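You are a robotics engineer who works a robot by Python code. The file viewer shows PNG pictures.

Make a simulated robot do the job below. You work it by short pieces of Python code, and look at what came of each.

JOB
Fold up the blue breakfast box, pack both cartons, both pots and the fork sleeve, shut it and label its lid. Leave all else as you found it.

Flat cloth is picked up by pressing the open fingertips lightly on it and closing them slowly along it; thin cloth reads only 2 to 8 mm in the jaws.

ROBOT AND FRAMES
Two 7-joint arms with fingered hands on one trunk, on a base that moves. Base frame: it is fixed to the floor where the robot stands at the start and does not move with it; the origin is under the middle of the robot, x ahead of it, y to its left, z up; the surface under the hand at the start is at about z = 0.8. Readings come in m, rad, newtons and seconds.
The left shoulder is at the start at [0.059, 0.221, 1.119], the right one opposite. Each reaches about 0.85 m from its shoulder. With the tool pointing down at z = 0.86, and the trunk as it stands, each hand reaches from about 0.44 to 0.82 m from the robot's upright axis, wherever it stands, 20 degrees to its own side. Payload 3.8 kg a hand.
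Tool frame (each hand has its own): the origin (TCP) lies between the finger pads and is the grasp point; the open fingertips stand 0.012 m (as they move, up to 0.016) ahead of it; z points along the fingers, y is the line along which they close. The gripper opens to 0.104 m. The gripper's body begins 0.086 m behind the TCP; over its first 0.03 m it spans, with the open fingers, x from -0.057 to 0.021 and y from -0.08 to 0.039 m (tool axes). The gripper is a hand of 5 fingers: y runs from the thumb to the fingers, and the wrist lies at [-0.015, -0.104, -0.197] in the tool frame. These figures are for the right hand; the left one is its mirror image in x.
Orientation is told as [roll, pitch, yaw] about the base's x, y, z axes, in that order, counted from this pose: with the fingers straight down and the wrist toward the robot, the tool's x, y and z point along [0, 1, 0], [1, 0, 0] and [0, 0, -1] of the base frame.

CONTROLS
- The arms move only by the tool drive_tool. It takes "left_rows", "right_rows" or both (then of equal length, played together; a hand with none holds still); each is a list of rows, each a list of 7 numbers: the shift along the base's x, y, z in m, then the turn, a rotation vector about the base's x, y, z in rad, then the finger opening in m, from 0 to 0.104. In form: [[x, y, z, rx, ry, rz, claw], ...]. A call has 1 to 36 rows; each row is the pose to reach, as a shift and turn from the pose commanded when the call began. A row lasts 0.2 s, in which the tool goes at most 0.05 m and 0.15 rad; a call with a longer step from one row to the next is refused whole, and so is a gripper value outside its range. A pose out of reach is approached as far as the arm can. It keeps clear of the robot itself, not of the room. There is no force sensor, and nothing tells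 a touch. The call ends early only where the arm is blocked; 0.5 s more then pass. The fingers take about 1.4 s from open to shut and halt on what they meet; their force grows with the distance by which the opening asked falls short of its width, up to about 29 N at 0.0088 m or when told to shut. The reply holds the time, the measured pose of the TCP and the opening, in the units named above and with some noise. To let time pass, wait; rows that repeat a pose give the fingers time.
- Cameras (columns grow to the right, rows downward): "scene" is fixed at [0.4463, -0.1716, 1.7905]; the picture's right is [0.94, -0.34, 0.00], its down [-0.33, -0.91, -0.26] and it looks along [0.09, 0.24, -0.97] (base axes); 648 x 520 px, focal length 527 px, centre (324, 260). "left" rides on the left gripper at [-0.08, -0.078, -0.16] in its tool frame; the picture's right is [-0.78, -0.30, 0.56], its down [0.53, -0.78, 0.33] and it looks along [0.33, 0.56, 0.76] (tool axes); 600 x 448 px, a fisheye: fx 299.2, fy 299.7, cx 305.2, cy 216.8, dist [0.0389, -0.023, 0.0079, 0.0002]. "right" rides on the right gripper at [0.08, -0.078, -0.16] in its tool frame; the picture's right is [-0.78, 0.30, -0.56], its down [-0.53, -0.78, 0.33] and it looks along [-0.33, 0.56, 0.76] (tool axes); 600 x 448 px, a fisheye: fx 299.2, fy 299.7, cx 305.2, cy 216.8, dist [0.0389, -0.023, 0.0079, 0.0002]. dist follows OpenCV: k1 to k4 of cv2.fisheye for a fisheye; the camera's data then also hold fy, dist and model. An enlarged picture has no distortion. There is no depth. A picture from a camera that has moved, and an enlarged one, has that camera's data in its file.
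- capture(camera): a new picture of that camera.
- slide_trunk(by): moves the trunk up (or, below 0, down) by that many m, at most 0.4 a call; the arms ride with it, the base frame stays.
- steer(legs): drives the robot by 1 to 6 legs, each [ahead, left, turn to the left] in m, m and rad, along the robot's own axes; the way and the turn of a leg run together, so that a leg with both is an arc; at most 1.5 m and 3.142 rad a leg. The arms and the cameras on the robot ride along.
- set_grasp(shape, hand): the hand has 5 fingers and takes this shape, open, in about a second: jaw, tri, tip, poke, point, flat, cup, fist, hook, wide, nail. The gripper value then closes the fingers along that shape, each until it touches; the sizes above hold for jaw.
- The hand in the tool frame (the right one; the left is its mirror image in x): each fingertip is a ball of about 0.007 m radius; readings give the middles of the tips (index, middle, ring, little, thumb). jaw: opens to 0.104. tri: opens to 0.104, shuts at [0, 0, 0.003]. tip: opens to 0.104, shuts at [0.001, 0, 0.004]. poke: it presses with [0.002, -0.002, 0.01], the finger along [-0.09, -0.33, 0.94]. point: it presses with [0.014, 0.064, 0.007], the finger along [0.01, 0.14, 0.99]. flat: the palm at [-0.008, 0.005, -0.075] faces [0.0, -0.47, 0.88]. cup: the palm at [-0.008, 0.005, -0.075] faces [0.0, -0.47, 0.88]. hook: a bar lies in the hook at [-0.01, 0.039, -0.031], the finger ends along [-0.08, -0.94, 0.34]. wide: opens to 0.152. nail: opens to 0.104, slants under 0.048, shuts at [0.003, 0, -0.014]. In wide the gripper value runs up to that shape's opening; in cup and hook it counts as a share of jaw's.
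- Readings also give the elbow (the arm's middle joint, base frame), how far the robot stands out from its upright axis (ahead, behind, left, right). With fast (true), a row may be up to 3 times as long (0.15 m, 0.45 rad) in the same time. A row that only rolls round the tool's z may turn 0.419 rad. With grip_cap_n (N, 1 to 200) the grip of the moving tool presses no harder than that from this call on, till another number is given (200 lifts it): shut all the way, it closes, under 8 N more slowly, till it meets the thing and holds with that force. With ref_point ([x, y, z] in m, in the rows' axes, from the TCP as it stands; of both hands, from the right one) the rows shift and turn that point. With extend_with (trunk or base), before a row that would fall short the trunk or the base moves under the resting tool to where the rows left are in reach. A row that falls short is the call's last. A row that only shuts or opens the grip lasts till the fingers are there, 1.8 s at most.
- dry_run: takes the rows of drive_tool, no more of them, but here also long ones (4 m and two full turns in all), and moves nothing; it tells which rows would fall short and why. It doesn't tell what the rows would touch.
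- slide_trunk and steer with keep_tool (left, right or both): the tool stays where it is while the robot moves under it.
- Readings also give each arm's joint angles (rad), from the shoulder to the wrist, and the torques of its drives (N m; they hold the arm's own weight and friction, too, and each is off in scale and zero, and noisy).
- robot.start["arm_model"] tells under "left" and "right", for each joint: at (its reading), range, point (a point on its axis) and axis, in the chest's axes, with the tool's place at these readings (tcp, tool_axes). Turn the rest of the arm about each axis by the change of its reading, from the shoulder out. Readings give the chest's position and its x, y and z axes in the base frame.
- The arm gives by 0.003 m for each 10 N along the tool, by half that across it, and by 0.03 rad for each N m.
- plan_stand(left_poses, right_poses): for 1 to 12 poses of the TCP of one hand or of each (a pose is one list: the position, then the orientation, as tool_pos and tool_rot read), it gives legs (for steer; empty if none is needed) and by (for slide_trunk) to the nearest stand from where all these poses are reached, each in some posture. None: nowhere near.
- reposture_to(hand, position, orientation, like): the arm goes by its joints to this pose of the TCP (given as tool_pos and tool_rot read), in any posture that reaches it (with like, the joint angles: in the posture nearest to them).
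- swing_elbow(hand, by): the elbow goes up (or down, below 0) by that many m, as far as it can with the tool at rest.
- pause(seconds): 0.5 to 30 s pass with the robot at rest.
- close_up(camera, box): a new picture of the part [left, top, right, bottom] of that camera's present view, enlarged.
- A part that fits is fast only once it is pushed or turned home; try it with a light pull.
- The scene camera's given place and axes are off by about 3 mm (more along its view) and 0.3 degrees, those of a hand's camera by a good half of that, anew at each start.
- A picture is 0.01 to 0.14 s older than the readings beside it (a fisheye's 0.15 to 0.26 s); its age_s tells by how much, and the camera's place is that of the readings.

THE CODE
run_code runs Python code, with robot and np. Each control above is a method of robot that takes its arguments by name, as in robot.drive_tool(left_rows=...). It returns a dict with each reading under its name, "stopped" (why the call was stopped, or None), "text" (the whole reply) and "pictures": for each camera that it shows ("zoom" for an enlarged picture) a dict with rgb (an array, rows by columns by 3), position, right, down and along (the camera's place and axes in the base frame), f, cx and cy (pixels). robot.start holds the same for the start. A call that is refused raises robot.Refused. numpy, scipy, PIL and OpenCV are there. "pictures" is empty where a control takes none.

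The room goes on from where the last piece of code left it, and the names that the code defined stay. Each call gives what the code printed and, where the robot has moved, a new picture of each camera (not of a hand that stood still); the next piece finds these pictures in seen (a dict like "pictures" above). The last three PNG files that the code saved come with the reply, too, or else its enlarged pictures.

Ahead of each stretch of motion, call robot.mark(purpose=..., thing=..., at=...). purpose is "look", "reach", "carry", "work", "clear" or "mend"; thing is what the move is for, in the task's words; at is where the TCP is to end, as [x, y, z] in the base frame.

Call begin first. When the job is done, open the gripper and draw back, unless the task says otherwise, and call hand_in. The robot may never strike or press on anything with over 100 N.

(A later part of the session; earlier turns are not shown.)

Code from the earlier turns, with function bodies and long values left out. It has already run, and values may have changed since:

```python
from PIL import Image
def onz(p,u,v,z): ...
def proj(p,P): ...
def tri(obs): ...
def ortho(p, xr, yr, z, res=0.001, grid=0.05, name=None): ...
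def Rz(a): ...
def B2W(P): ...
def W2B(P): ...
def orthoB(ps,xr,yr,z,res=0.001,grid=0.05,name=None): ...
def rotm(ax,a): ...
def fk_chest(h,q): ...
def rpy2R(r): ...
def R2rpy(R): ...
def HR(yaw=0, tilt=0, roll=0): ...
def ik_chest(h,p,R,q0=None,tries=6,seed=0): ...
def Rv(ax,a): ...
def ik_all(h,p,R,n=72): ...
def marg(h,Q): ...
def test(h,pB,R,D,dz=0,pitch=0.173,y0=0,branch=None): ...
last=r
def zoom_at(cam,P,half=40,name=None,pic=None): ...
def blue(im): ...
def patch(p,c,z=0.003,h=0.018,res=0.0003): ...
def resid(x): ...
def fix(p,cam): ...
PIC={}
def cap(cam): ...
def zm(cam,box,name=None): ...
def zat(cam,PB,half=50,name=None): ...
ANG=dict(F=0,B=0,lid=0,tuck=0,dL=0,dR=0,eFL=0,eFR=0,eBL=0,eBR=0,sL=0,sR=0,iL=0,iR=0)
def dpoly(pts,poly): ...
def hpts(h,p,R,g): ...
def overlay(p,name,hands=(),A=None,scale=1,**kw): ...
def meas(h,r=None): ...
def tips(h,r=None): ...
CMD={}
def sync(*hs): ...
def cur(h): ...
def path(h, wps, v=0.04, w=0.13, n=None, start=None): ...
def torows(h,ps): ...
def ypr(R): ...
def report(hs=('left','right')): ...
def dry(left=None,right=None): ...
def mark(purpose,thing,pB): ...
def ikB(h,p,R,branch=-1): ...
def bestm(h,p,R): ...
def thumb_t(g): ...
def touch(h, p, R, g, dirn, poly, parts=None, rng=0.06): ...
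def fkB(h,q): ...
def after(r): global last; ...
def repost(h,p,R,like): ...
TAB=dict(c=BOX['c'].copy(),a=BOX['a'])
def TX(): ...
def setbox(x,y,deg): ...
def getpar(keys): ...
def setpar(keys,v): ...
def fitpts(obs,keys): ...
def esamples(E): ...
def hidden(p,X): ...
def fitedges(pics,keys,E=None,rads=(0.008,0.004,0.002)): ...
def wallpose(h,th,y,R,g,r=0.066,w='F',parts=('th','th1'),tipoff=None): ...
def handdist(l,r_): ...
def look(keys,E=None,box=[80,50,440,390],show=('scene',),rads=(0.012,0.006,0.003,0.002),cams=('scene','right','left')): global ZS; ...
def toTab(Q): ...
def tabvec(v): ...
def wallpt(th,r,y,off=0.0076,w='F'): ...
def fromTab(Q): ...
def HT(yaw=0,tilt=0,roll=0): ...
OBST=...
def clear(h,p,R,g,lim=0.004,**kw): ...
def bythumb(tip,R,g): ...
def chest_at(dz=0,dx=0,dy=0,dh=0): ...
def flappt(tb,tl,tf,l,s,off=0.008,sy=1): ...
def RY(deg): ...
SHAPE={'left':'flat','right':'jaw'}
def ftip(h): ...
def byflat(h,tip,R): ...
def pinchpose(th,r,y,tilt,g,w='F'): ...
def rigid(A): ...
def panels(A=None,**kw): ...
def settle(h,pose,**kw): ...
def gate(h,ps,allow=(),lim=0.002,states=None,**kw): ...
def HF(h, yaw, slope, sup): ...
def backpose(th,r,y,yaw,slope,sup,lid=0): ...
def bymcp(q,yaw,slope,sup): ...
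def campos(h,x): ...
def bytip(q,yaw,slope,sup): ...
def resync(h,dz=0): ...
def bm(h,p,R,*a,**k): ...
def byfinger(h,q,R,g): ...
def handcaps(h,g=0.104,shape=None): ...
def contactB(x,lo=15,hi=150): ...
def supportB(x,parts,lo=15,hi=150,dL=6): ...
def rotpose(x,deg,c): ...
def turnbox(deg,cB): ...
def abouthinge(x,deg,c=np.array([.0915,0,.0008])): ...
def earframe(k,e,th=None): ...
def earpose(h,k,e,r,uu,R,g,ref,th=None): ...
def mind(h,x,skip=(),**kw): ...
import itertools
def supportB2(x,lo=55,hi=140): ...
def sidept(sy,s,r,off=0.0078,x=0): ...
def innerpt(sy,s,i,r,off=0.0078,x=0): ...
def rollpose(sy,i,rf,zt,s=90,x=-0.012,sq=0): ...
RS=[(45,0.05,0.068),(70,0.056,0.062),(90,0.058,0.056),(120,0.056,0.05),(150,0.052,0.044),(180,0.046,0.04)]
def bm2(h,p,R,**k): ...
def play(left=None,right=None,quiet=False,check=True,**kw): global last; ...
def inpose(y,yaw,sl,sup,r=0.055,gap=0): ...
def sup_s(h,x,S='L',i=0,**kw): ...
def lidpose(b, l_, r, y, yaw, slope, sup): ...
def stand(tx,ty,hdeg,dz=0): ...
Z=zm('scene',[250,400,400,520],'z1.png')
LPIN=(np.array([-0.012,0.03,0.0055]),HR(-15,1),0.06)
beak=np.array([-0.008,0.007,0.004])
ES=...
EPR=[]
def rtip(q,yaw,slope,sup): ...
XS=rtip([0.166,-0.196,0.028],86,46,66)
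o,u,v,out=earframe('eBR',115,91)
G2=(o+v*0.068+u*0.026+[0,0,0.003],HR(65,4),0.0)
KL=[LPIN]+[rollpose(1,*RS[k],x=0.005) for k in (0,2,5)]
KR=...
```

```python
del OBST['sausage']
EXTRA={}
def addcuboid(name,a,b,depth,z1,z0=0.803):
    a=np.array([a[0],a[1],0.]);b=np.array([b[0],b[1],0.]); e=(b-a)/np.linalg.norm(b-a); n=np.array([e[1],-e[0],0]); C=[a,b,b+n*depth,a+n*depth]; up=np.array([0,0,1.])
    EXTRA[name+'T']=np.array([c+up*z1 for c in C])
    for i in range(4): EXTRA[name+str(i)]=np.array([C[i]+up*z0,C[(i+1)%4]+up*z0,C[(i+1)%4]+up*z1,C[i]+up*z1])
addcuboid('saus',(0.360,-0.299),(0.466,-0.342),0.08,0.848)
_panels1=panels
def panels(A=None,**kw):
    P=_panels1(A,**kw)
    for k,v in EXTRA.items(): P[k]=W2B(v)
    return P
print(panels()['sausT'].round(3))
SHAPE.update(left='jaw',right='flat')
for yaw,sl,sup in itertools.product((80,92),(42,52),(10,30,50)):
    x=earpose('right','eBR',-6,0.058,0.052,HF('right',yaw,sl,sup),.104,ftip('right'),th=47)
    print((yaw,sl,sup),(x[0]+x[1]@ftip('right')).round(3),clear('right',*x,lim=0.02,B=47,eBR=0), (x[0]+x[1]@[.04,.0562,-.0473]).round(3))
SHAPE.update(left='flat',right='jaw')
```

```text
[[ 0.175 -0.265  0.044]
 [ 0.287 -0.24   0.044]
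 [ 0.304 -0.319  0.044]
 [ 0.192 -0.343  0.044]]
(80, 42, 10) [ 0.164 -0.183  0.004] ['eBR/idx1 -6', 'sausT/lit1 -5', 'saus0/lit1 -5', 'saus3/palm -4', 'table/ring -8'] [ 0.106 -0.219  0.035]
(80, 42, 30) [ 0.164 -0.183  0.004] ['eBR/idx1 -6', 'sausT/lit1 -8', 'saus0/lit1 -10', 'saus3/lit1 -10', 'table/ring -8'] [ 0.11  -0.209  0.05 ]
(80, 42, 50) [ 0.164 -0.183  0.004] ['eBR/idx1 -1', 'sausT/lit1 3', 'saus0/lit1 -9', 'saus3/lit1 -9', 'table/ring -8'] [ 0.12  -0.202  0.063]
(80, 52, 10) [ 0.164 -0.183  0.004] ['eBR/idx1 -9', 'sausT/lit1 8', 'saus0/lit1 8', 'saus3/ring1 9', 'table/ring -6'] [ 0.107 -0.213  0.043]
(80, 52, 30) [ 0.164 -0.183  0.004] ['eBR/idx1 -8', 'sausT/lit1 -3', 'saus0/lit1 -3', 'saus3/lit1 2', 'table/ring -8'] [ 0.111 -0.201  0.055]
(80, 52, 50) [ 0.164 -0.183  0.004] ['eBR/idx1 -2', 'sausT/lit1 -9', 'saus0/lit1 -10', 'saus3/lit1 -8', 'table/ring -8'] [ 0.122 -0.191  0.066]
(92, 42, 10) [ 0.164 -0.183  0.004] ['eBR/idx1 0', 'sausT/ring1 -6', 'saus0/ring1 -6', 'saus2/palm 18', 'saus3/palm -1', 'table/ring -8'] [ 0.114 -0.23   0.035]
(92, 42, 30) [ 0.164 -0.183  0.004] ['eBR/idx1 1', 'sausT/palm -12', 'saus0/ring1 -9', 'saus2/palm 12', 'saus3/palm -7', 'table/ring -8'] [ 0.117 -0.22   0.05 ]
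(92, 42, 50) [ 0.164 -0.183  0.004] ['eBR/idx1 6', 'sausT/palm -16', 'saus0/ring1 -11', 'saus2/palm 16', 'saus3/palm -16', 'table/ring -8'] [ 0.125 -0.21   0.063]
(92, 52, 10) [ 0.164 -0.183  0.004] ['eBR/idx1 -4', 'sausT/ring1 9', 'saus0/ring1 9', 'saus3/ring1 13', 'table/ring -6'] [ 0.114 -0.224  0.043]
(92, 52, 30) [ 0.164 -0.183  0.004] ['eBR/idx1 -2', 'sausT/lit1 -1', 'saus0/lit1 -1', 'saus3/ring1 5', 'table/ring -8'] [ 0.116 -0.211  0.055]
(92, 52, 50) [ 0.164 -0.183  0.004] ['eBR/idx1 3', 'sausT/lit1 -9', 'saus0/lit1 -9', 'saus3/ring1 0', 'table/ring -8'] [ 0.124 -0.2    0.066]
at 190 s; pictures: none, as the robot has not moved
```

```python
SHAPE.update(left='jaw',right='flat')
SS=[([0.19,-0.215,0.085],86,48,32,47),([0.186,-0.176,0.042],86,48,35,47),([0.15,-0.182,0.037],86,47,42,55),([0.118,-0.192,0.037],86,46,52,60)]
for q,yaw,sl,sup,b in SS:
    x=rtip(q,yaw,sl,sup); print(q,clear('right',*x,lim=0.02,B=b,eBR=0), (x[0]+x[1]@[.0114,.0939,-.0218]).round(3),(x[0]+x[1]@[.04,.0562,-.0473]).round(3),bm2('right',*x[:2],**stand(-0.42,0.05,-37)))
SHAPE.update(left='flat',right='jaw')
print(stand(-0.42,0.06,-38))
```

```text
[0.19, -0.215, 0.085] [] [ 0.169 -0.216  0.098] [ 0.14  -0.241  0.135] 0.62
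[0.186, -0.176, 0.042] ['eBR/idx 13', 'dR/idx 14', 'sausT/lit 18', 'saus0/lit 18'] [ 0.166 -0.176  0.056] [ 0.137 -0.2    0.094] 0.68
[0.15, -0.182, 0.037] ['eBR/idx -8', 'sausT/lit 15', 'saus0/lit 15', 'saus3/lit 16', 'table/ring 19'] [ 0.131 -0.181  0.052] [ 0.104 -0.204  0.093] 0.73
[0.118, -0.192, 0.037] ['eBR/mid -7', 'table/ring 17'] [ 0.101 -0.189  0.055] [ 0.077 -0.21   0.098] 0.75
{'dx': np.float64(0.06540818619001988), 'dy': np.float64(0.03572079219271273), 'dh': np.float64(-0.16001470213419677), 'dz': 0}
at 190 s; pictures: none, as the robot has not moved
```

```python
cap('scene'); Z=zm('scene',[0,220,280,480],'z1.png')
x,y,hd=last['robot x, y, heading']
for z in (0.15,0.28):
    print([ (Rz(-hd)@(onz(PIC['scene'],u,v,z)-[x,y,z]))[:2].round(2).tolist() for u,v in ((60,278),(95,264),(130,265),(155,285),(168,340),(162,420),(145,445),(110,453),(60,438),(20,410))])
leg=B2W(fromTab(np.array([-0.084,0.226,0])))
for tx,ty,h_ in ((-0.407,0,-31),(-0.42,0.06,-38),(-0.43,0.04,-37)):
    w=B2W(fromTab(np.array([tx,ty,0]))); print((Rz(-np.radians(h_)-TAB['a'])@(leg-w))[:2].round(3))
```

```text
[[-0.16, 0.24], [-0.06, 0.29], [0.05, 0.29], [0.14, 0.23], [0.2, 0.06], [0.22, -0.18], [0.18, -0.25], [0.08, -0.28], [-0.08, -0.24], [-0.21, -0.17]]
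[[-0.1, 0.21], [-0.0, 0.26], [0.1, 0.26], [0.18, 0.2], [0.24, 0.05], [0.25, -0.17], [0.22, -0.24], [0.13, -0.26], [-0.02, -0.23], [-0.14, -0.17]]
[0.16 0.36]
[0.163 0.338]
[0.164 0.357]
at 190 s; pictures: z1.png
```

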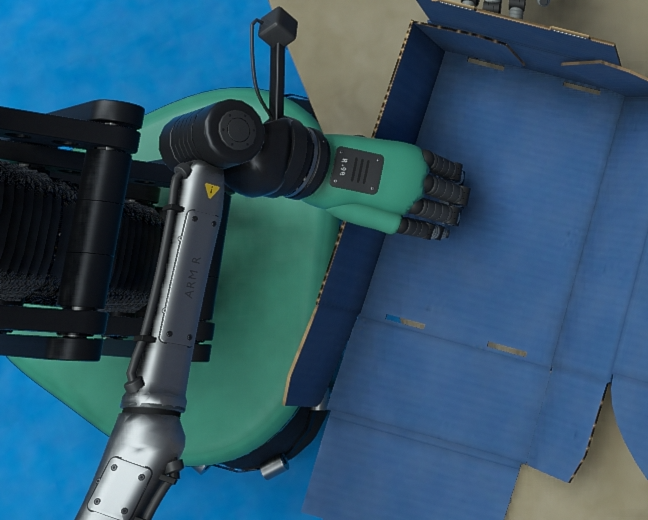

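```python
ST=stand(-0.43,0.04,-36); print(ST)
def presteer(x,k):
    # pose to take before the drive, so that the hand rides to x
    X,Y,hd=last['robot x, y, heading']; o=np.array([X,Y,0]); o2=o+Rz(hd)@[k['dx'],k['dy'],0]; Q=Rz(-k['dh'])
    return (W2B(o+Q@(B2W(x[0])-o2)),Q@x[1])+tuple(x[2:])
LUP=(np.array([-0.045,0.06,0.15]),HR(-22,2),.104); RUP=rtip([0.15,-0.235,0.16],84,48,30)
L1=presteer(LUP,ST); R1=presteer(RUP,ST); print(L1[0],ypr(L1[1]),R1[0],ypr(R1[1]))
WL=[bytip([-0.05,0.18,0.066],-80,17,0),bytip([-0.085,0.215,0.066],-68,24,0),bytip([-0.15,0.215,0.085],-52,32,0),bytip([-0.135,0.18,0.145],-35,40,0),L1]
pl=path('left',WL,v=0.03,w=0.13)
c=cur('right'); WR=[(c[0]+[-0.003,0,0.06],c[1],0.062),(c[0]+[-0.003,-0.01,0.125],HR(12,2),0.075),(np.array([-0.04,-0.12,0.16]),HR(45,3),0.09),R1]
pr=[c]*4+path('right',WR,v=0.04,w=0.14)
for i in range(max(len(pl),len(pr))):
    l=pl[min(i,len(pl)-1)]; r_=pr[min(i,len(pr)-1)]
    print(i,mind('left',l),'|',mind('right',r_),handdist(l,r_))
dry(left=pl,right=pr)
```

```text
{'dx': np.float64(0.06629260663495444), 'dy': np.float64(0.013377609776669535), 'dh': np.float64(-0.12510811709431013), 'dz': 0}
[-0.13295563  0.0841944   0.15      ] [-14.8   2.    0. ] [ 0.0486548  -0.27854432  0.15414466] [71.6 -3.8 21.9]
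0 (-0.01, 'iL/mid1') | (-0.019, 'F/th2') (np.float64(0.126), 'mid', 'idx1')
1 (-0.008, 'sL/ring') | (-0.019, 'F/th2') (np.float64(0.151), 'mid', 'idx1')
2 (-0.007, 'iL/mid') | (-0.019, 'F/th2') (np.float64(0.161), 'idx', 'cam')
3 (0.002, 'iL/mid') | (-0.019, 'F/th2') (np.float64(0.16), 'idx', 'cam')
4 (0.009, 'iL/mid') | (-0.01, 'F/th2') (np.float64(0.163), 'idx', 'cam')
5 (0.03, 'iL/ring') | (0.009, 'F/th1') (np.float64(0.18), 'idx', 'cam')
6 (0.045, 'iL/ring') | (0.022, 'F/th') (np.float64(0.21), 'idx1', 'cam')
7 (0.044, 'iL/ring') | (0.043, 'F/th') (np.float64(0.223), 'idx', 'th')
8 (0.042, 'iL/ring') | (0.052, 'F/th') (np.float64(0.224), 'mid', 'idx')
9 (0.05, 'iL/lit') | (0.058, 'F/th') (np.float64(0.23), 'idx', 'idx')
10 (0.058, 'iL/lit') | (0.064, 'F/th') (np.float64(0.239), 'idx', 'idx1')
11 (0.066, 'iL/lit') | (0.075, 'eFR/th') (np.float64(0.245), 'idx', 'idx1')
12 (0.074, 'F/mid') | (0.088, 'eFR/th') (np.float64(0.252), 'idx', 'idx')
13 (0.076, 'eFL/ring') | (0.109, 'eFR/th') (np.float64(0.257), 'idx', 'idx')
14 (0.076, 'eFL/ring') | (0.111, 'eBR/ring') (np.float64(0.263), 'idx', 'idx')
15 (0.079, 'eFL/ring') | (0.097, 'eBR/ring') (np.float64(0.27), 'idx', 'idx')
16 (0.083, 'eFL/ring') | (0.092, 'eBR/ring') (np.float64(0.273), 'idx', 'idx')
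17 every row is in reach
left fingertips at the last pose, as now bent (base frame): [[0.356, 0.082, 0.982], [0.382, 0.088, 0.982], [0.389, 0.111, 0.981], [0.392, 0.142, 0.993], [0.307, 0.095, 1.003]]
right fingertips at the last pose, as now bent (base frame): [[0.273, -0.209, 0.954], [0.28, -0.225, 0.949], [0.292, -0.236, 0.945], [0.306, -0.25, 0.951], [0.215, -0.262, 0.958]]
at 190 s; pictures: scene
```

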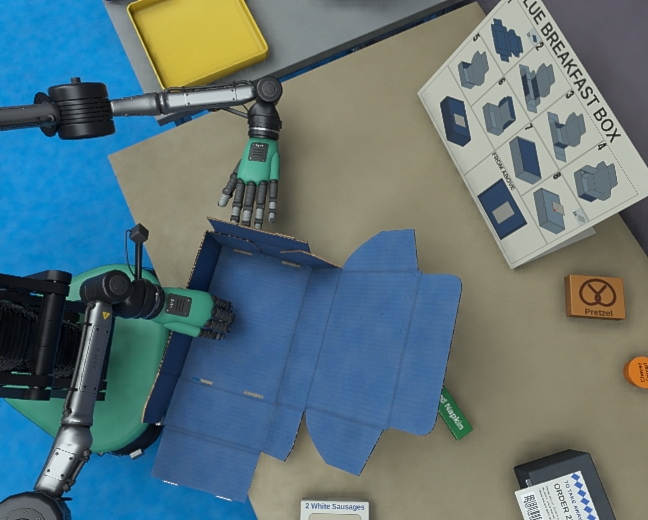

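```python
pr=[c]*5+path('right',WR,v=0.04,w=0.14)
mark('clear','left side wall and base of the box',L1[0])
if play(left=pl,right=pr):
    ANG.update(sL=44,iL=3,eFL=88,eBL=88)
    look(['x','y','a','F','B','eFL','eBL','sL','iL'],show=('scene',),box=[110,140,500,520],rads=(0.012,0.006,0.003,0.002))
```

```text
t 194.5 rows 18
left p [-0.1344  0.0822  0.1513] err [-1.4 -2.   1.3] ypr [-14.8   2.1  -0.2] g 0.0002 q [-0.494, 2.079, 0.625, 2.384, 1.222, -0.73, 0.956] tq [8.63, 3.82, 6.96, -2.07, -0.56, 0.68, -0.13]
right p [ 0.0485 -0.2772  0.1545] err [-0.2  1.3  0.4] ypr [71.6 -3.6 21.5] g 0.1003 q [1.546, 0.944, -1.3, 1.271, 2.077, -1.433, -0.62] tq [15.42, 1.13, 7.79, 1.07, 0.68, 0.42, 0.15]
{'x': 361.5, 'y': 19.4, 'a': -33.0, 'F': 79.2, 'B': 47.3, 'eFL': 83.2, 'eBL': 80.7, 'sL': 36.2, 'iL': 6.8} n 637 med mm 0.63
at 194 s; pictures: scene, right, left, o0.png
```

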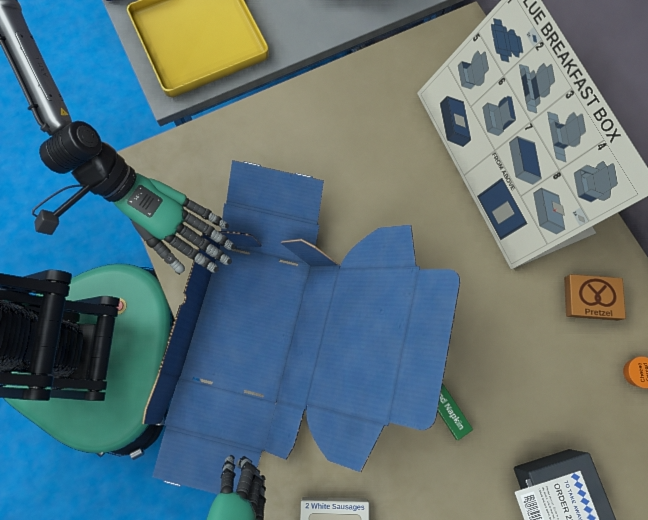

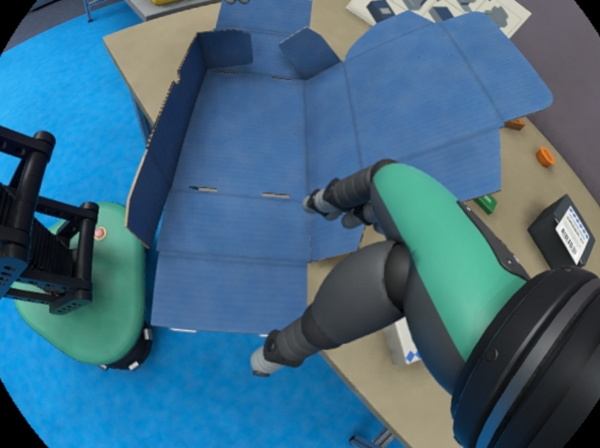

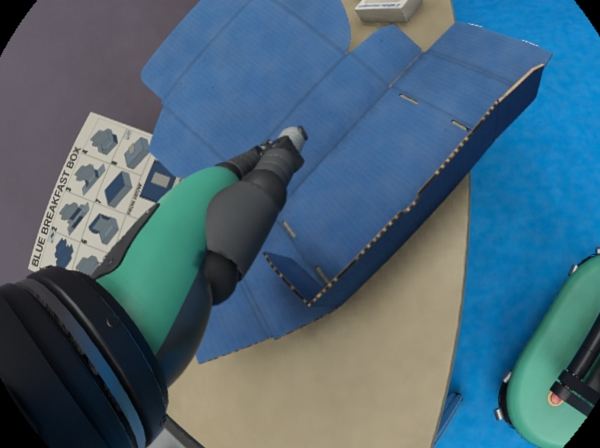

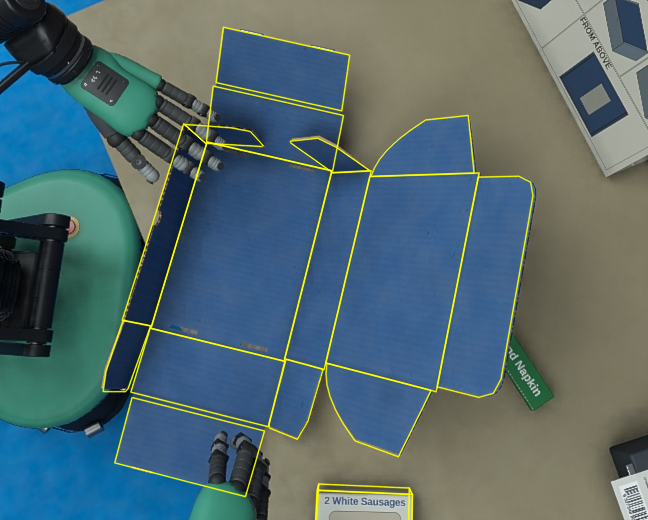

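```python
zm('right',[130,30,250,150],'z1.png'); zm('left',[350,130,490,270],'z2.png'); zm('scene',[150,240,230,330],'z3.png')
```

```text
at 194 s; pictures: z1.png, z2.png, z3.png
```

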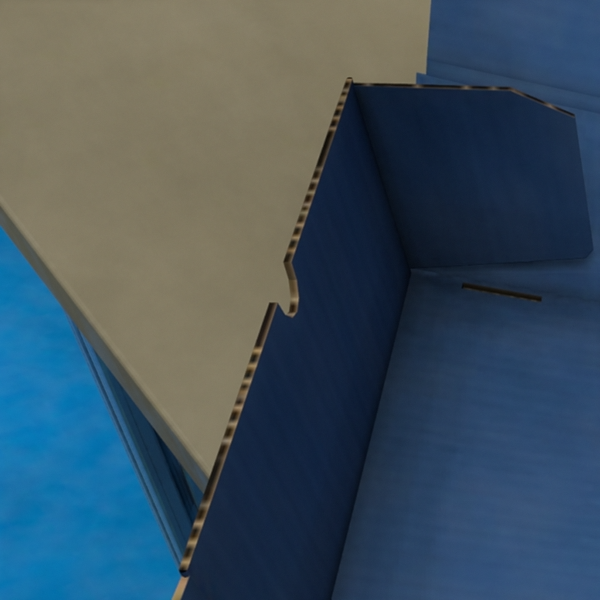

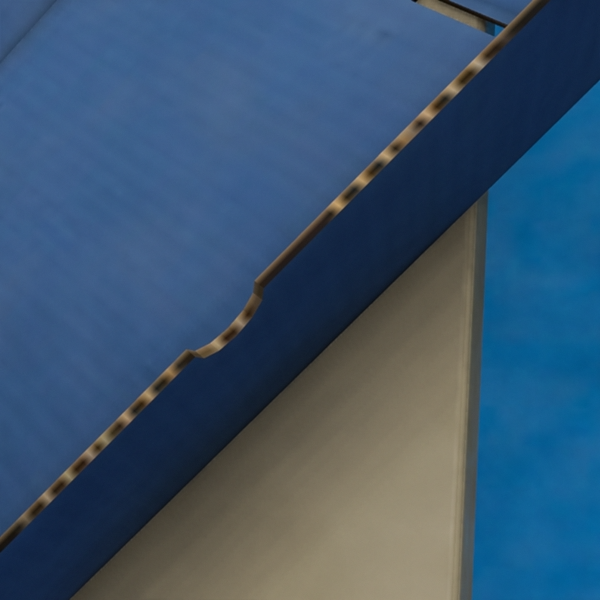

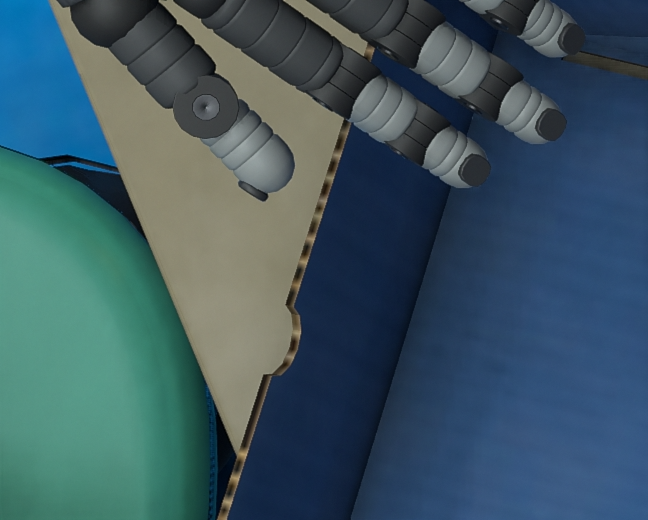

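```python
mark('reach','base and back right ear of the box',LUP[0])
after(robot.steer(legs=[[float(ST['dx']),float(ST['dy']),float(ST['dh'])]]))
after(robot.set_grasp(shape='jaw',hand='left')); after(robot.set_grasp(shape='flat',hand='right')); SHAPE.update(left='jaw',right='flat')
sync(); CMD['left'][2]=.104; CMD['right'][2]=.104; report(); x,y,hd=last['robot x, y, heading']; print(toTab(W2B([x,y,.8])),np.degrees(hd-TAB['a']))
look(['x','y','a','F','B','eFL','eBL','sL','iL','eBR','dR'],show=('scene','right'),box=[110,140,500,520],rads=(0.006,0.003,0.002))
LPIN=(np.array([-0.012,0.035,0.0052]),HR(-18,1),0.062)
pl=path('left',[(LPIN[0]+[-0.002,0.003,0.09],LPIN[1],0.07),(LPIN[0]+[0,0,0.02],LPIN[1],0.062),LPIN+(0.008,)],v=0.035)
pr=path('right',[rtip(*SS[0][:4]),rtip(*SS[1][:4])],v=0.025)
print([mind('left',x) for x in pl]); print([mind('right',x) for x in pr])
```

```text
left p [-0.0409  0.0566  0.1514] err [0. 0. 0.] ypr [-23.2   2.1  -0.2] g 0.0986 q [-0.496, 2.077, 0.625, 2.384, 1.22, -0.73, 0.956] tq [8.88, 4.73, 7.37, -1.99, -0.47, 0.58, -0.07]
right p [ 0.0857 -0.3256  0.1536] err [0. 0. 0.] ypr [63.3 -3.7 21.7] g 0.0 q [1.548, 0.942, -1.302, 1.272, 2.073, -1.436, -0.613] tq [14.8, 0.96, 8.41, 0.39, 0.78, 0.43, 0.08]
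[-0.43036794  0.03879514 -0.0038    ] -36.05110112631589
{'x': 362.4, 'y': 20.9, 'a': -33.1, 'F': 79.9, 'B': 46.9, 'eFL': 81.5, 'eBL': 81.7, 'sL': 35.5, 'iL': 10.9, 'eBR': 0.7, 'dR': 0.3} n 633 med mm 0.48
[(0.05, 'F/th'), (0.043, 'F/th'), (0.043, 'F/th'), (0.037, 'F/th1'), (0.011, 'base/th'), (-0.0, 'base/th'), (-0.007, 'base/th'), (-0.008, 'base/th')]
[(0.06, 'dR/mid'), (0.039, 'dR/mid'), (0.027, 'dR/mid'), (0.025, 'dR/mid'), (0.013, 'saus0/lit'), (0.016, 'saus0/lit'), (0.013, 'eBR/idx')]
at 198 s; pictures: scene, right, left, o0.png, o1.png
```

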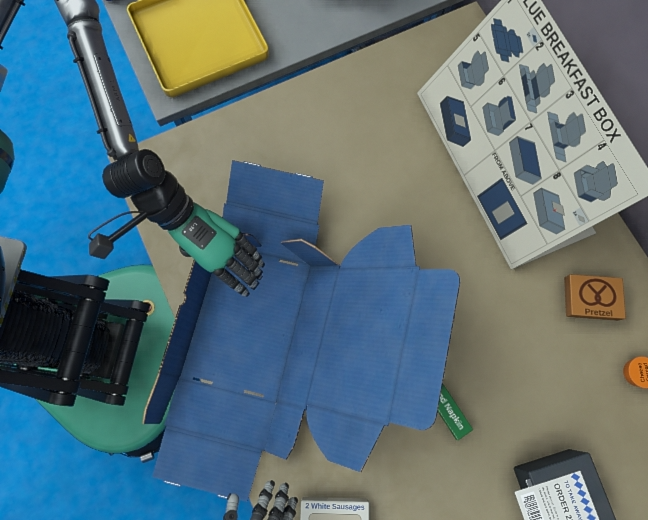

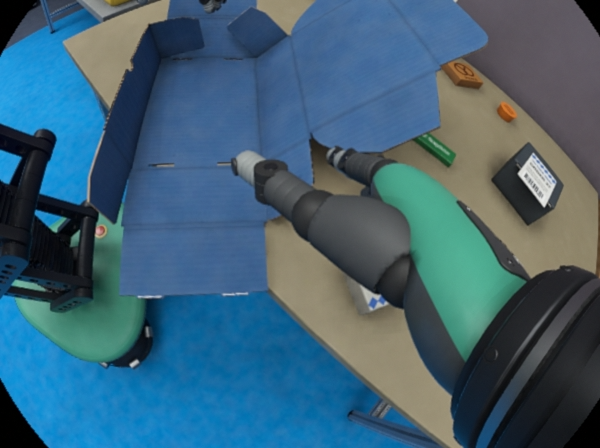

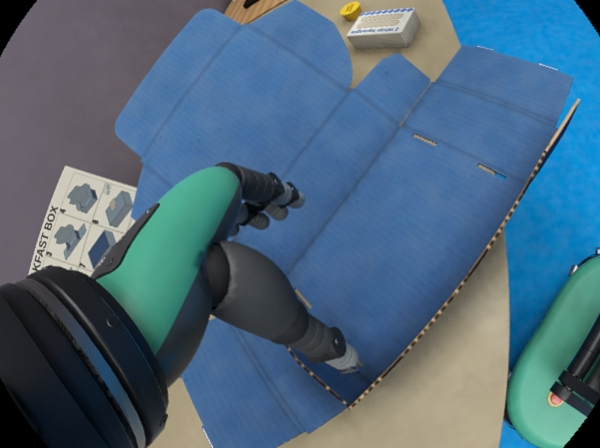

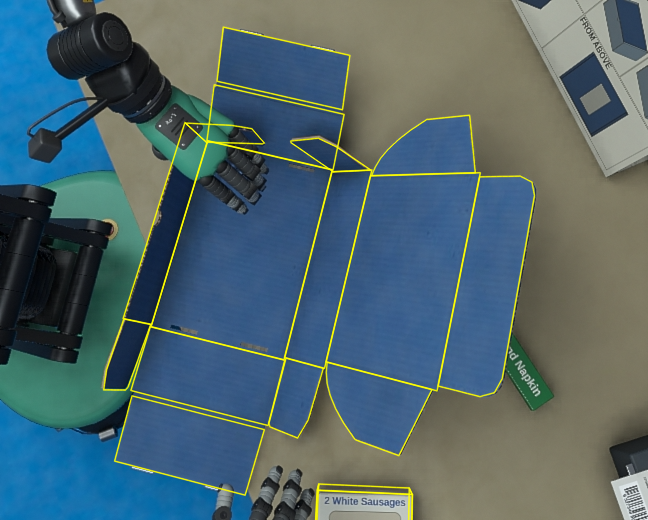

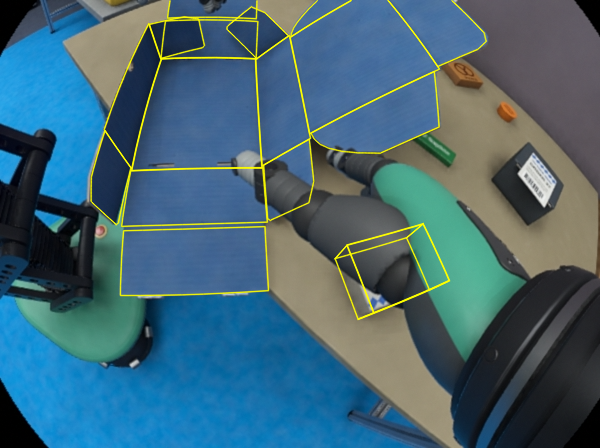

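```python
LPIN=(np.array([-0.012,0.022,0.0052]),HR(-15,1),0.062)
pl=path('left',[(LPIN[0]+[-0.002,0.003,0.09],LPIN[1],0.07),(LPIN[0]+[0,0,0.02],LPIN[1],0.062),LPIN+(0.008,)],v=0.035)
mark('reach','base and back right ear of the box',LPIN[0])
if min(mind('left',x,skip=('base',))[0] for x in pl[:5])>0.01 and play(left=pl,right=pr):
    look(['x','y','a','B','eBR','dR'],show=('scene','right'),box=[110,140,500,520],rads=(0.006,0.003,0.002)); print(tips('right').round(3),tips('left').round(3))
```

```text
t 200.2 rows 8
left p [-0.0111  0.0204  0.0117] err [ 0.9 -1.6  6.5] ypr [-15.4   0.6  -0.1] g 0.063 q [-1.035, 2.393, 0.723, 2.173, 0.63, -0.747, 1.595] tq [7.26, 2.0, 3.48, -0.38, -0.17, -0.17, -0.14]
right p [ 0.1232 -0.2642  0.0405] err [-0.4 -2.1  0.9] ypr [63.4 -5.3 25.2] g 0.0 q [1.421, 0.625, -1.361, 0.911, 2.044, -1.332, -0.735] tq [16.89, 1.24, 6.97, 1.37, 0.84, 0.17, 0.08]
{'x': 362.0, 'y': 20.6, 'a': -33.0, 'B': 46.7, 'eBR': 0.1, 'dR': 1.2} n 437 med mm 0.42
[[ 0.163 -0.179  0.056]
 [ 0.187 -0.177  0.044]
 [ 0.203 -0.194  0.04 ]
 [ 0.212 -0.227  0.041]
 [ 0.136 -0.202  0.094]] [[ 0.023  0.005  0.008]
 [ 0.029  0.022  0.008]
 [ 0.034  0.037  0.012]
 [ 0.041  0.052  0.024]
 [-0.049  0.032  0.008]]
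at 200 s; pictures: scene, right, left, o0.png, o1.png
```

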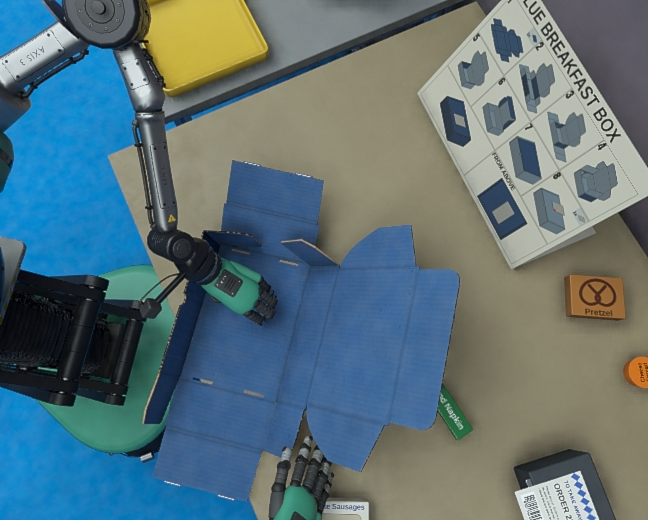

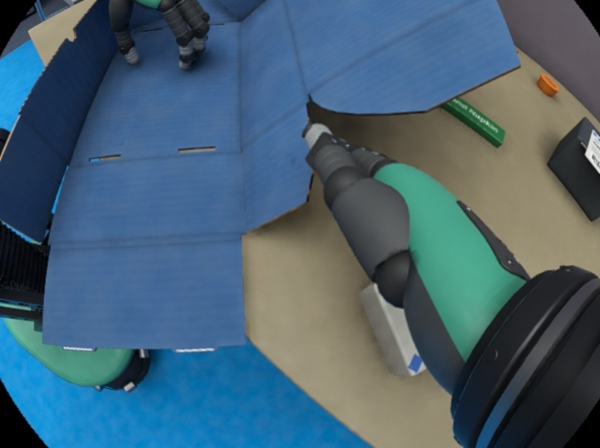

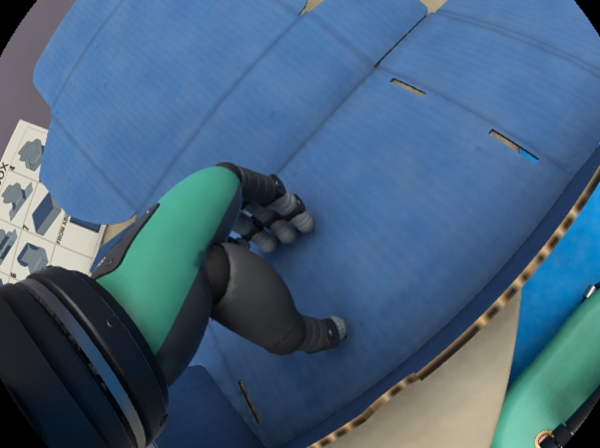

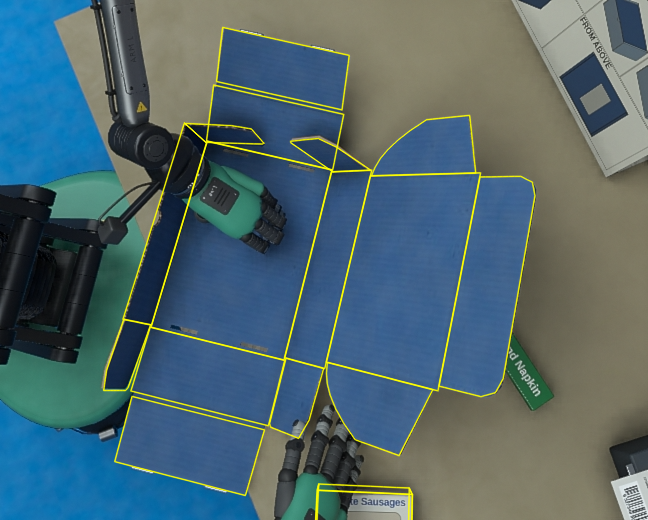

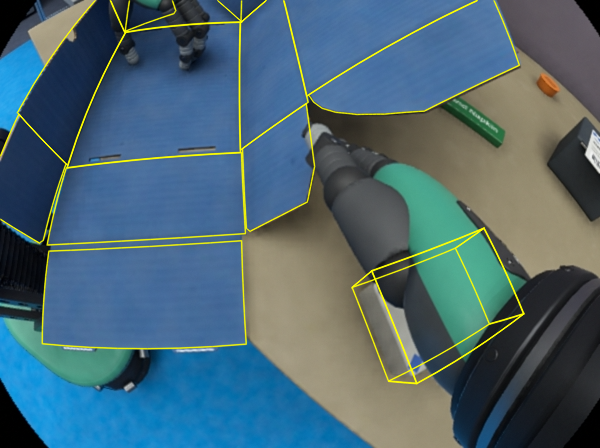

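```python
W=[rtip([0.152,-0.18,0.036],86,47,42),rtip([0.12,-0.19,0.037],86,46,52)]+EPR[1:3]
mark('work','back right ear of the box',EPR[-1][0])
if play(right=path('right',W,v=0.018,w=0.1)):
    ANG.update(eBR=72,B=57)
    look(['x','y','a','B','eBR'],show=('scene','right'),box=[110,140,500,520],rads=(0.014,0.008,0.003,0.002)); print(tips('right').round(3))
```

```text
t 203.5 rows 10
right p [-0.0179 -0.2347  0.0704] err [ 2.1 -0.4  1.7] ypr [51.9 -8.5 42.1] g 0.0961 q [1.276, 1.065, -1.339, 1.672, 2.149, -1.105, -0.201] tq [11.41, 2.93, 7.59, 1.92, 0.6, 0.28, -0.01]
{'x': 362.4, 'y': 20.2, 'a': -33.2, 'B': 56.4, 'eBR': 70.1} n 250 med mm 0.68
[[ 0.048 -0.161  0.081]
 [ 0.064 -0.165  0.062]
 [ 0.073 -0.183  0.052]
 [ 0.074 -0.218  0.048]
 [ 0.023 -0.185  0.123]]
at 204 s; pictures: scene, right, o0.png, o1.png
```

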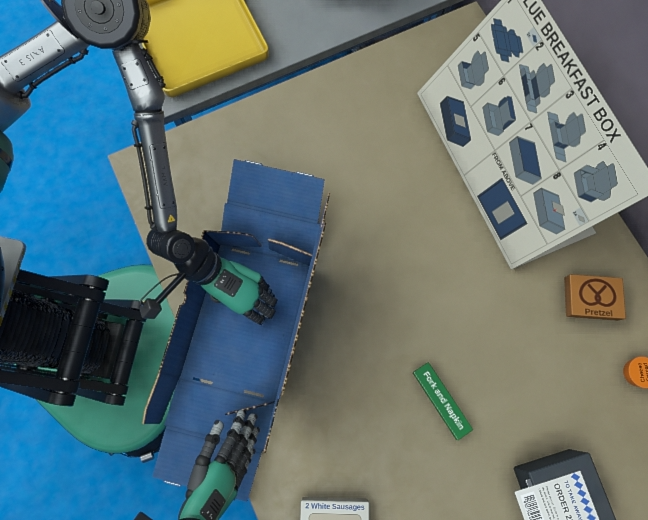

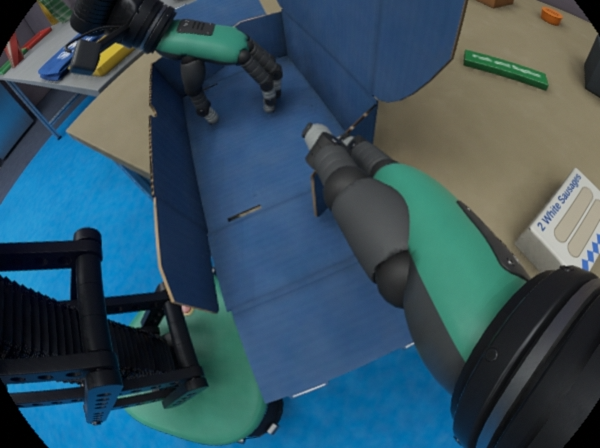

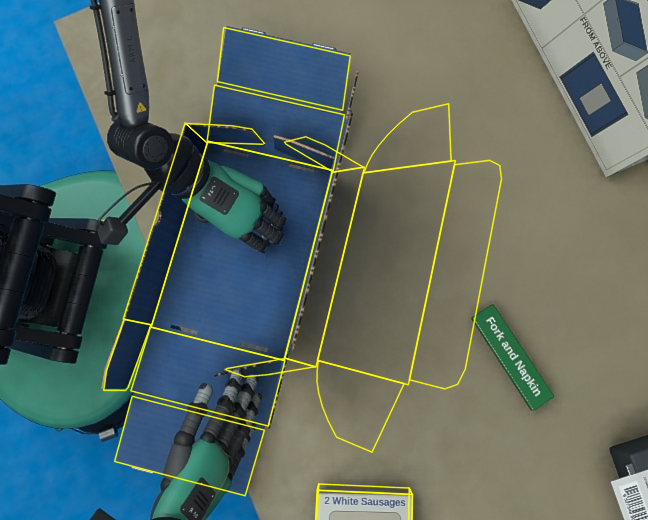

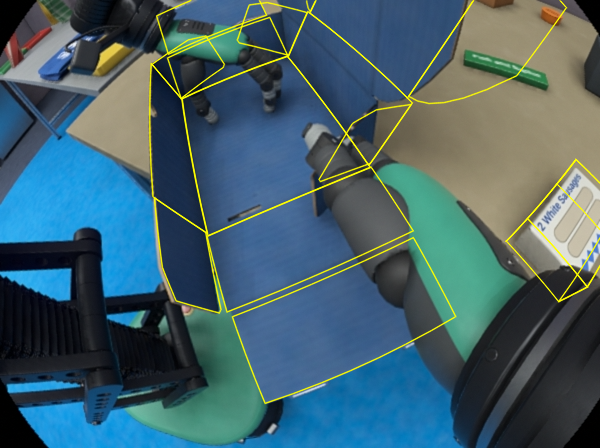

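```python
ANG.update(eBR=52,B=80,lid=0)
look(['x','y','a','B','eBR','lid','eBL','dR'],show=('scene','right','left'),box=[110,140,500,520],rads=(0.012,0.006,0.003,0.002)); print(clear('right',*meas('right'),lim=0.01))
```

```text
{'x': 362.9, 'y': 21.0, 'a': -33.1, 'B': 84.7, 'eBR': 47.7, 'lid': -0.0, 'eBL': 84.0, 'dR': -1.2} n 359 med mm 0.64
['eBR/mid -6']
at 204 s; pictures: o0.png, o1.png, o2.png
```

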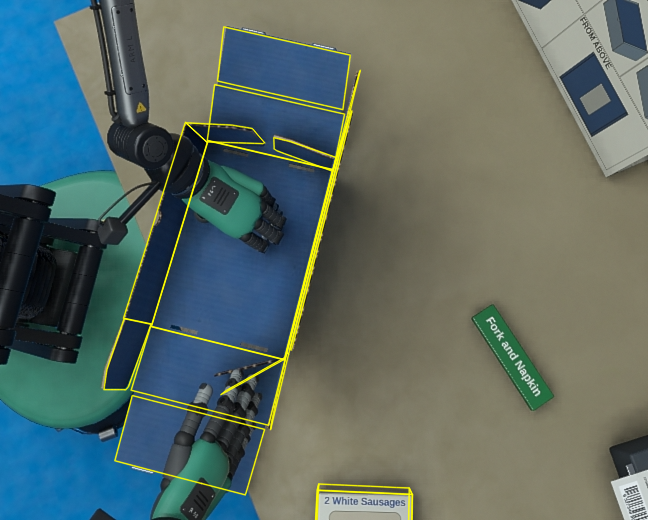

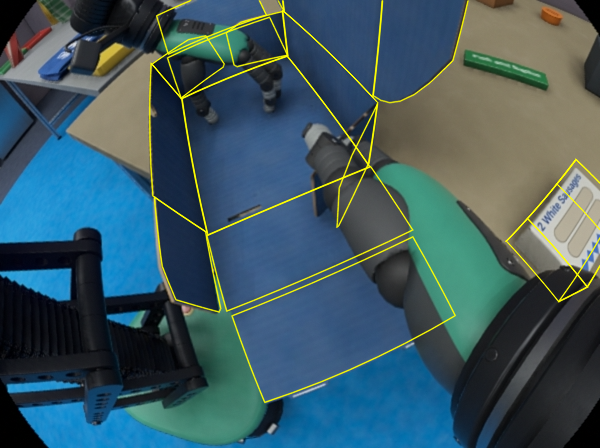

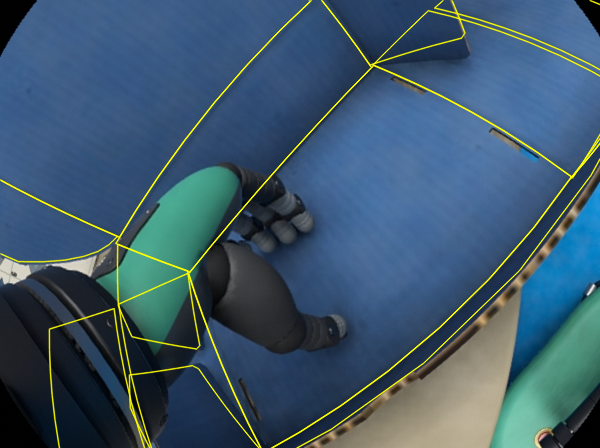

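```python
ES=[(80,78,0.062,0.04,86,43,56),(107,67,0.065,0.034,86,42,58),(132,58,0.065,0.032,84,42,62),(157,49,0.065,0.034,80,42,68)]
EPR=[earpose('right','eBR',e,r,uu,HF('right',yaw,sl,sup),.104,ftip('right'),th=b) for e,b,r,uu,yaw,sl,sup in ES]
for s,x in zip(ES,EPR): print((x[0]+x[1]@ftip('right')).round(3),clear('right',*x,lim=0.012,B=s[1],eBR=s[0]),handdist(meas('left'),x)[0])
if play(right=path('right',EPR,v=0.018,w=0.1)):
    ANG.update(eBR=153,B=50)
    look(['x','y','a','B','eBR'],show=('scene','left'),box=[110,140,500,520],rads=(0.014,0.008,0.003,0.002)); print(tips('right').round(3))
```

```text
[ 0.043 -0.156  0.052] ['eBR/idx -0'] 0.134
[ 0.045 -0.119  0.057] ['eBR/mid -0'] 0.098
[ 0.063 -0.093  0.057] ['eBR/mid -0'] 0.075
[ 0.089 -0.073  0.048] ['eBR/mid -0'] 0.066
t 205.9 rows 9
right p [-0.     -0.125   0.0712] err [ 2.4 -1.   1.9] ypr [ 40.6 -13.3  50.4] g 0.0 q [1.311, 0.853, -1.408, 1.649, 2.061, -0.895, 0.223] tq [13.29, 1.08, 8.45, 1.23, 0.5, 0.65, 0.01]
{'x': 362.9, 'y': 20.5, 'a': -33.2, 'B': 45.8, 'eBR': 156.5} n 425 med mm 0.64
[[ 0.082 -0.068  0.073]
 [ 0.096 -0.073  0.052]
 [ 0.095 -0.093  0.039]
 [ 0.09  -0.126  0.034]
 [ 0.059 -0.088  0.117]]
at 206 s; pictures: scene, right, o0.png, o1.png
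```

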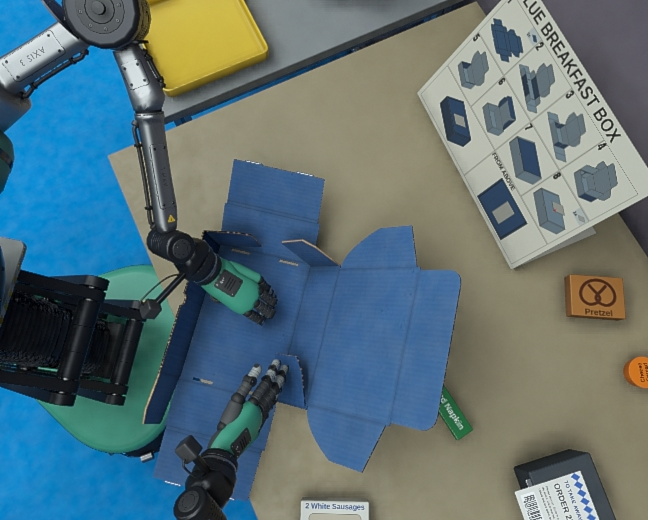

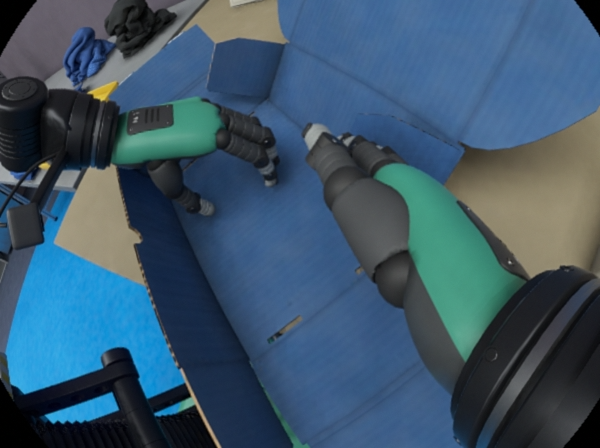

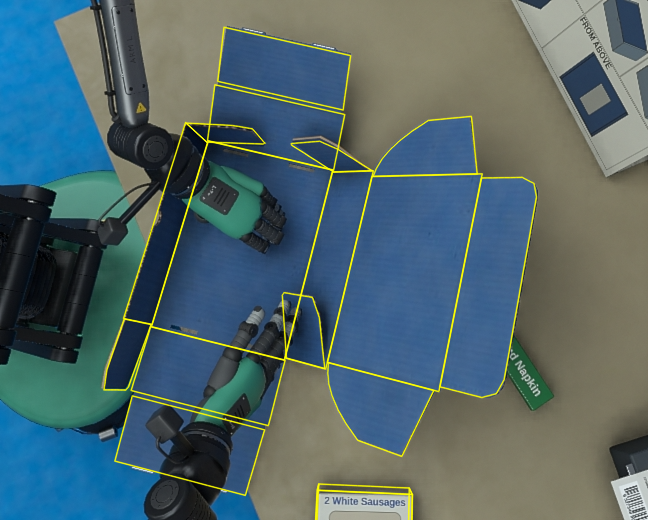

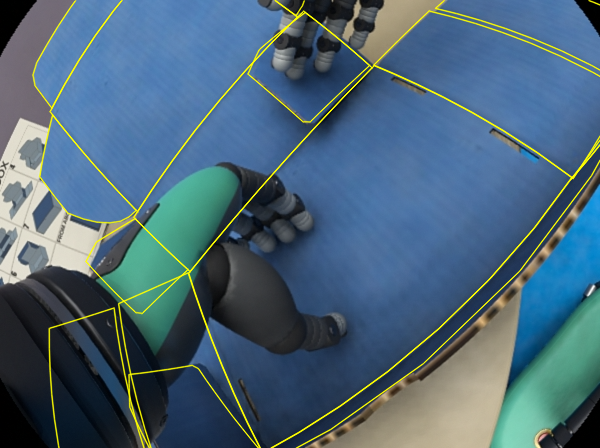

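```python
ANG.update(eBR=82,B=47,eFR=-3,F=79.5)
W=[rtip([0.062,-0.11,0.068],84,42,64),rtip([0.03,-0.18,0.075],86,43,58),rtip([-0.05,-0.245,0.075],86,45,54),rtip([-0.12,-0.25,0.06],85,46,50),rtip([-0.138,-0.2,0.044],85,46,50)]
p1=path('right',W,v=0.03)
FES=[(5,87,46,50,81),(40,90,46,50,84),(70,93,46,52,85),(100,95,46,55,83),(130,97,46,60,77),(160,99,46,64,69)]
EP=[earpose('right','eFR',e,0.064,0.036,HF('right',yaw,sl,sup),.104,ftip('right'),th=f) for e,yaw,sl,sup,f in FES]
lp=meas('left')
print([mind('right',x) for x in p1])
for s,x in zip(FES,EP): print(s,(x[0]+x[1]@ftip('right')).round(3),mind('right',x,skip=('eFR',),eFR=s[0],F=s[4]),handdist(lp,x),mind('left',lp,skip=('base',),eFR=s[0],F=s[4]))
p2=path('right',EP,v=0.02,w=0.1,start=p1[-1]); dry(right=p1+p2)
```

```text
[(-0.01, 'eBR/mid1'), (-0.007, 'eBR/mid1'), (-0.006, 'eBR/mid'), (-0.001, 'eBR/mid'), (0.023, 'eBR/mid'), (0.047, 'eBR/mid'), (0.052, 'iR/lit'), (0.052, 'iR/ring'), (0.049, 'eFR/idx'), (0.031, 'eFR/idx'), (0.024, 'eFR/mid'), (0.026, 'eFR/mid'), (0.022, 'eFR/mid'), (0.022, 'eFR/ring')]
(5, 87, 46, 50, 81) [-0.102 -0.195  0.036] (0.014, 'sR/ring') (np.float64(0.162), 'cam', 'th') (0.0, 'table/idx')
(40, 90, 46, 50, 84) [-0.061 -0.184  0.04 ] (0.018, 'sR/ring') (np.float64(0.151), 'cam', 'th') (0.0, 'table/idx')
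(70, 93, 46, 52, 85) [-0.038 -0.16   0.042] (0.019, 'sR/ring') (np.float64(0.132), 'cam', 'th') (0.0, 'table/idx')
(100, 95, 46, 55, 83) [-0.031 -0.132  0.044] (0.022, 'sR/ring') (np.float64(0.109), 'cam', 'th') (0.0, 'table/idx')
(130, 97, 46, 60, 77) [-0.041 -0.102  0.049] (0.027, 'base/ring') (np.float64(0.077), 'cam', 'th') (0.0, 'table/idx')
(160, 99, 46, 64, 69) [-0.072 -0.075  0.047] (0.022, 'F/idx') (np.float64(0.051), 'cam', 'th') (0.0, 'table/idx')
27 every row is in reach
right fingertips at the last pose, as now bent (base frame): [[0.254, 0.005, 0.873], [0.267, -0.004, 0.853], [0.263, -0.025, 0.842], [0.251, -0.057, 0.84], [0.227, -0.006, 0.918]]
at 206 s; pictures: scene
```

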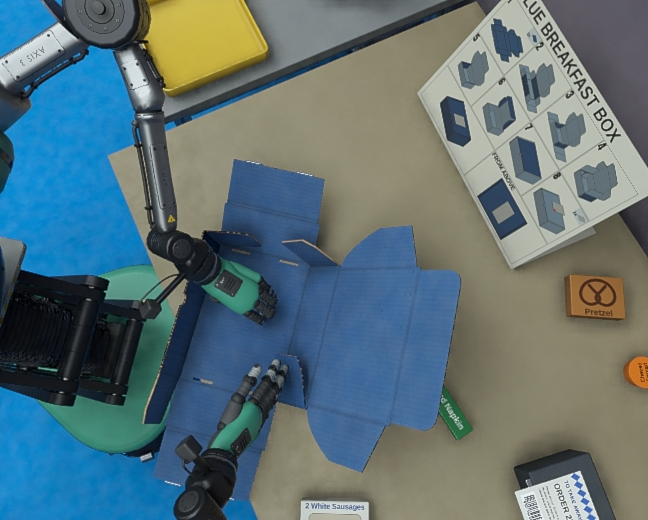

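```python
mark('work','front right ear of the box',EP[-1][0])
if play(right=p1+p2):
    ANG.update(eFR=154,F=68)
    look(['x','y','a','B','F','eBR','eFR','eFL'],show=('scene','left'),box=[110,140,500,520],rads=(0.014,0.008,0.003,0.002)); print(tips('right').round(3))
```

```text
t 211.8 rows 27
right p [-0.1393 -0.157   0.0683] err [ 0.1 -3.2  0. ] ypr [ 60.5 -14.6  45.2] g 0.0961 q [1.267, 1.038, -1.419, 2.035, 1.981, -1.028, 0.12] tq [10.39, 2.18, 7.45, 1.96, 0.72, 0.51, 0.03]
{'x': 363.1, 'y': 22.4, 'a': -33.3, 'B': 45.3, 'F': 69.3, 'eBR': 77.5, 'eFR': 153.3, 'eFL': 85.8} n 356 med mm 0.52
[[-0.081 -0.076  0.069]
 [-0.071 -0.08   0.046]
 [-0.058 -0.098  0.038]
 [-0.05  -0.131  0.035]
 [-0.1   -0.101  0.114]]
at 212 s; pictures: scene, right, o0.png, o1.png
```

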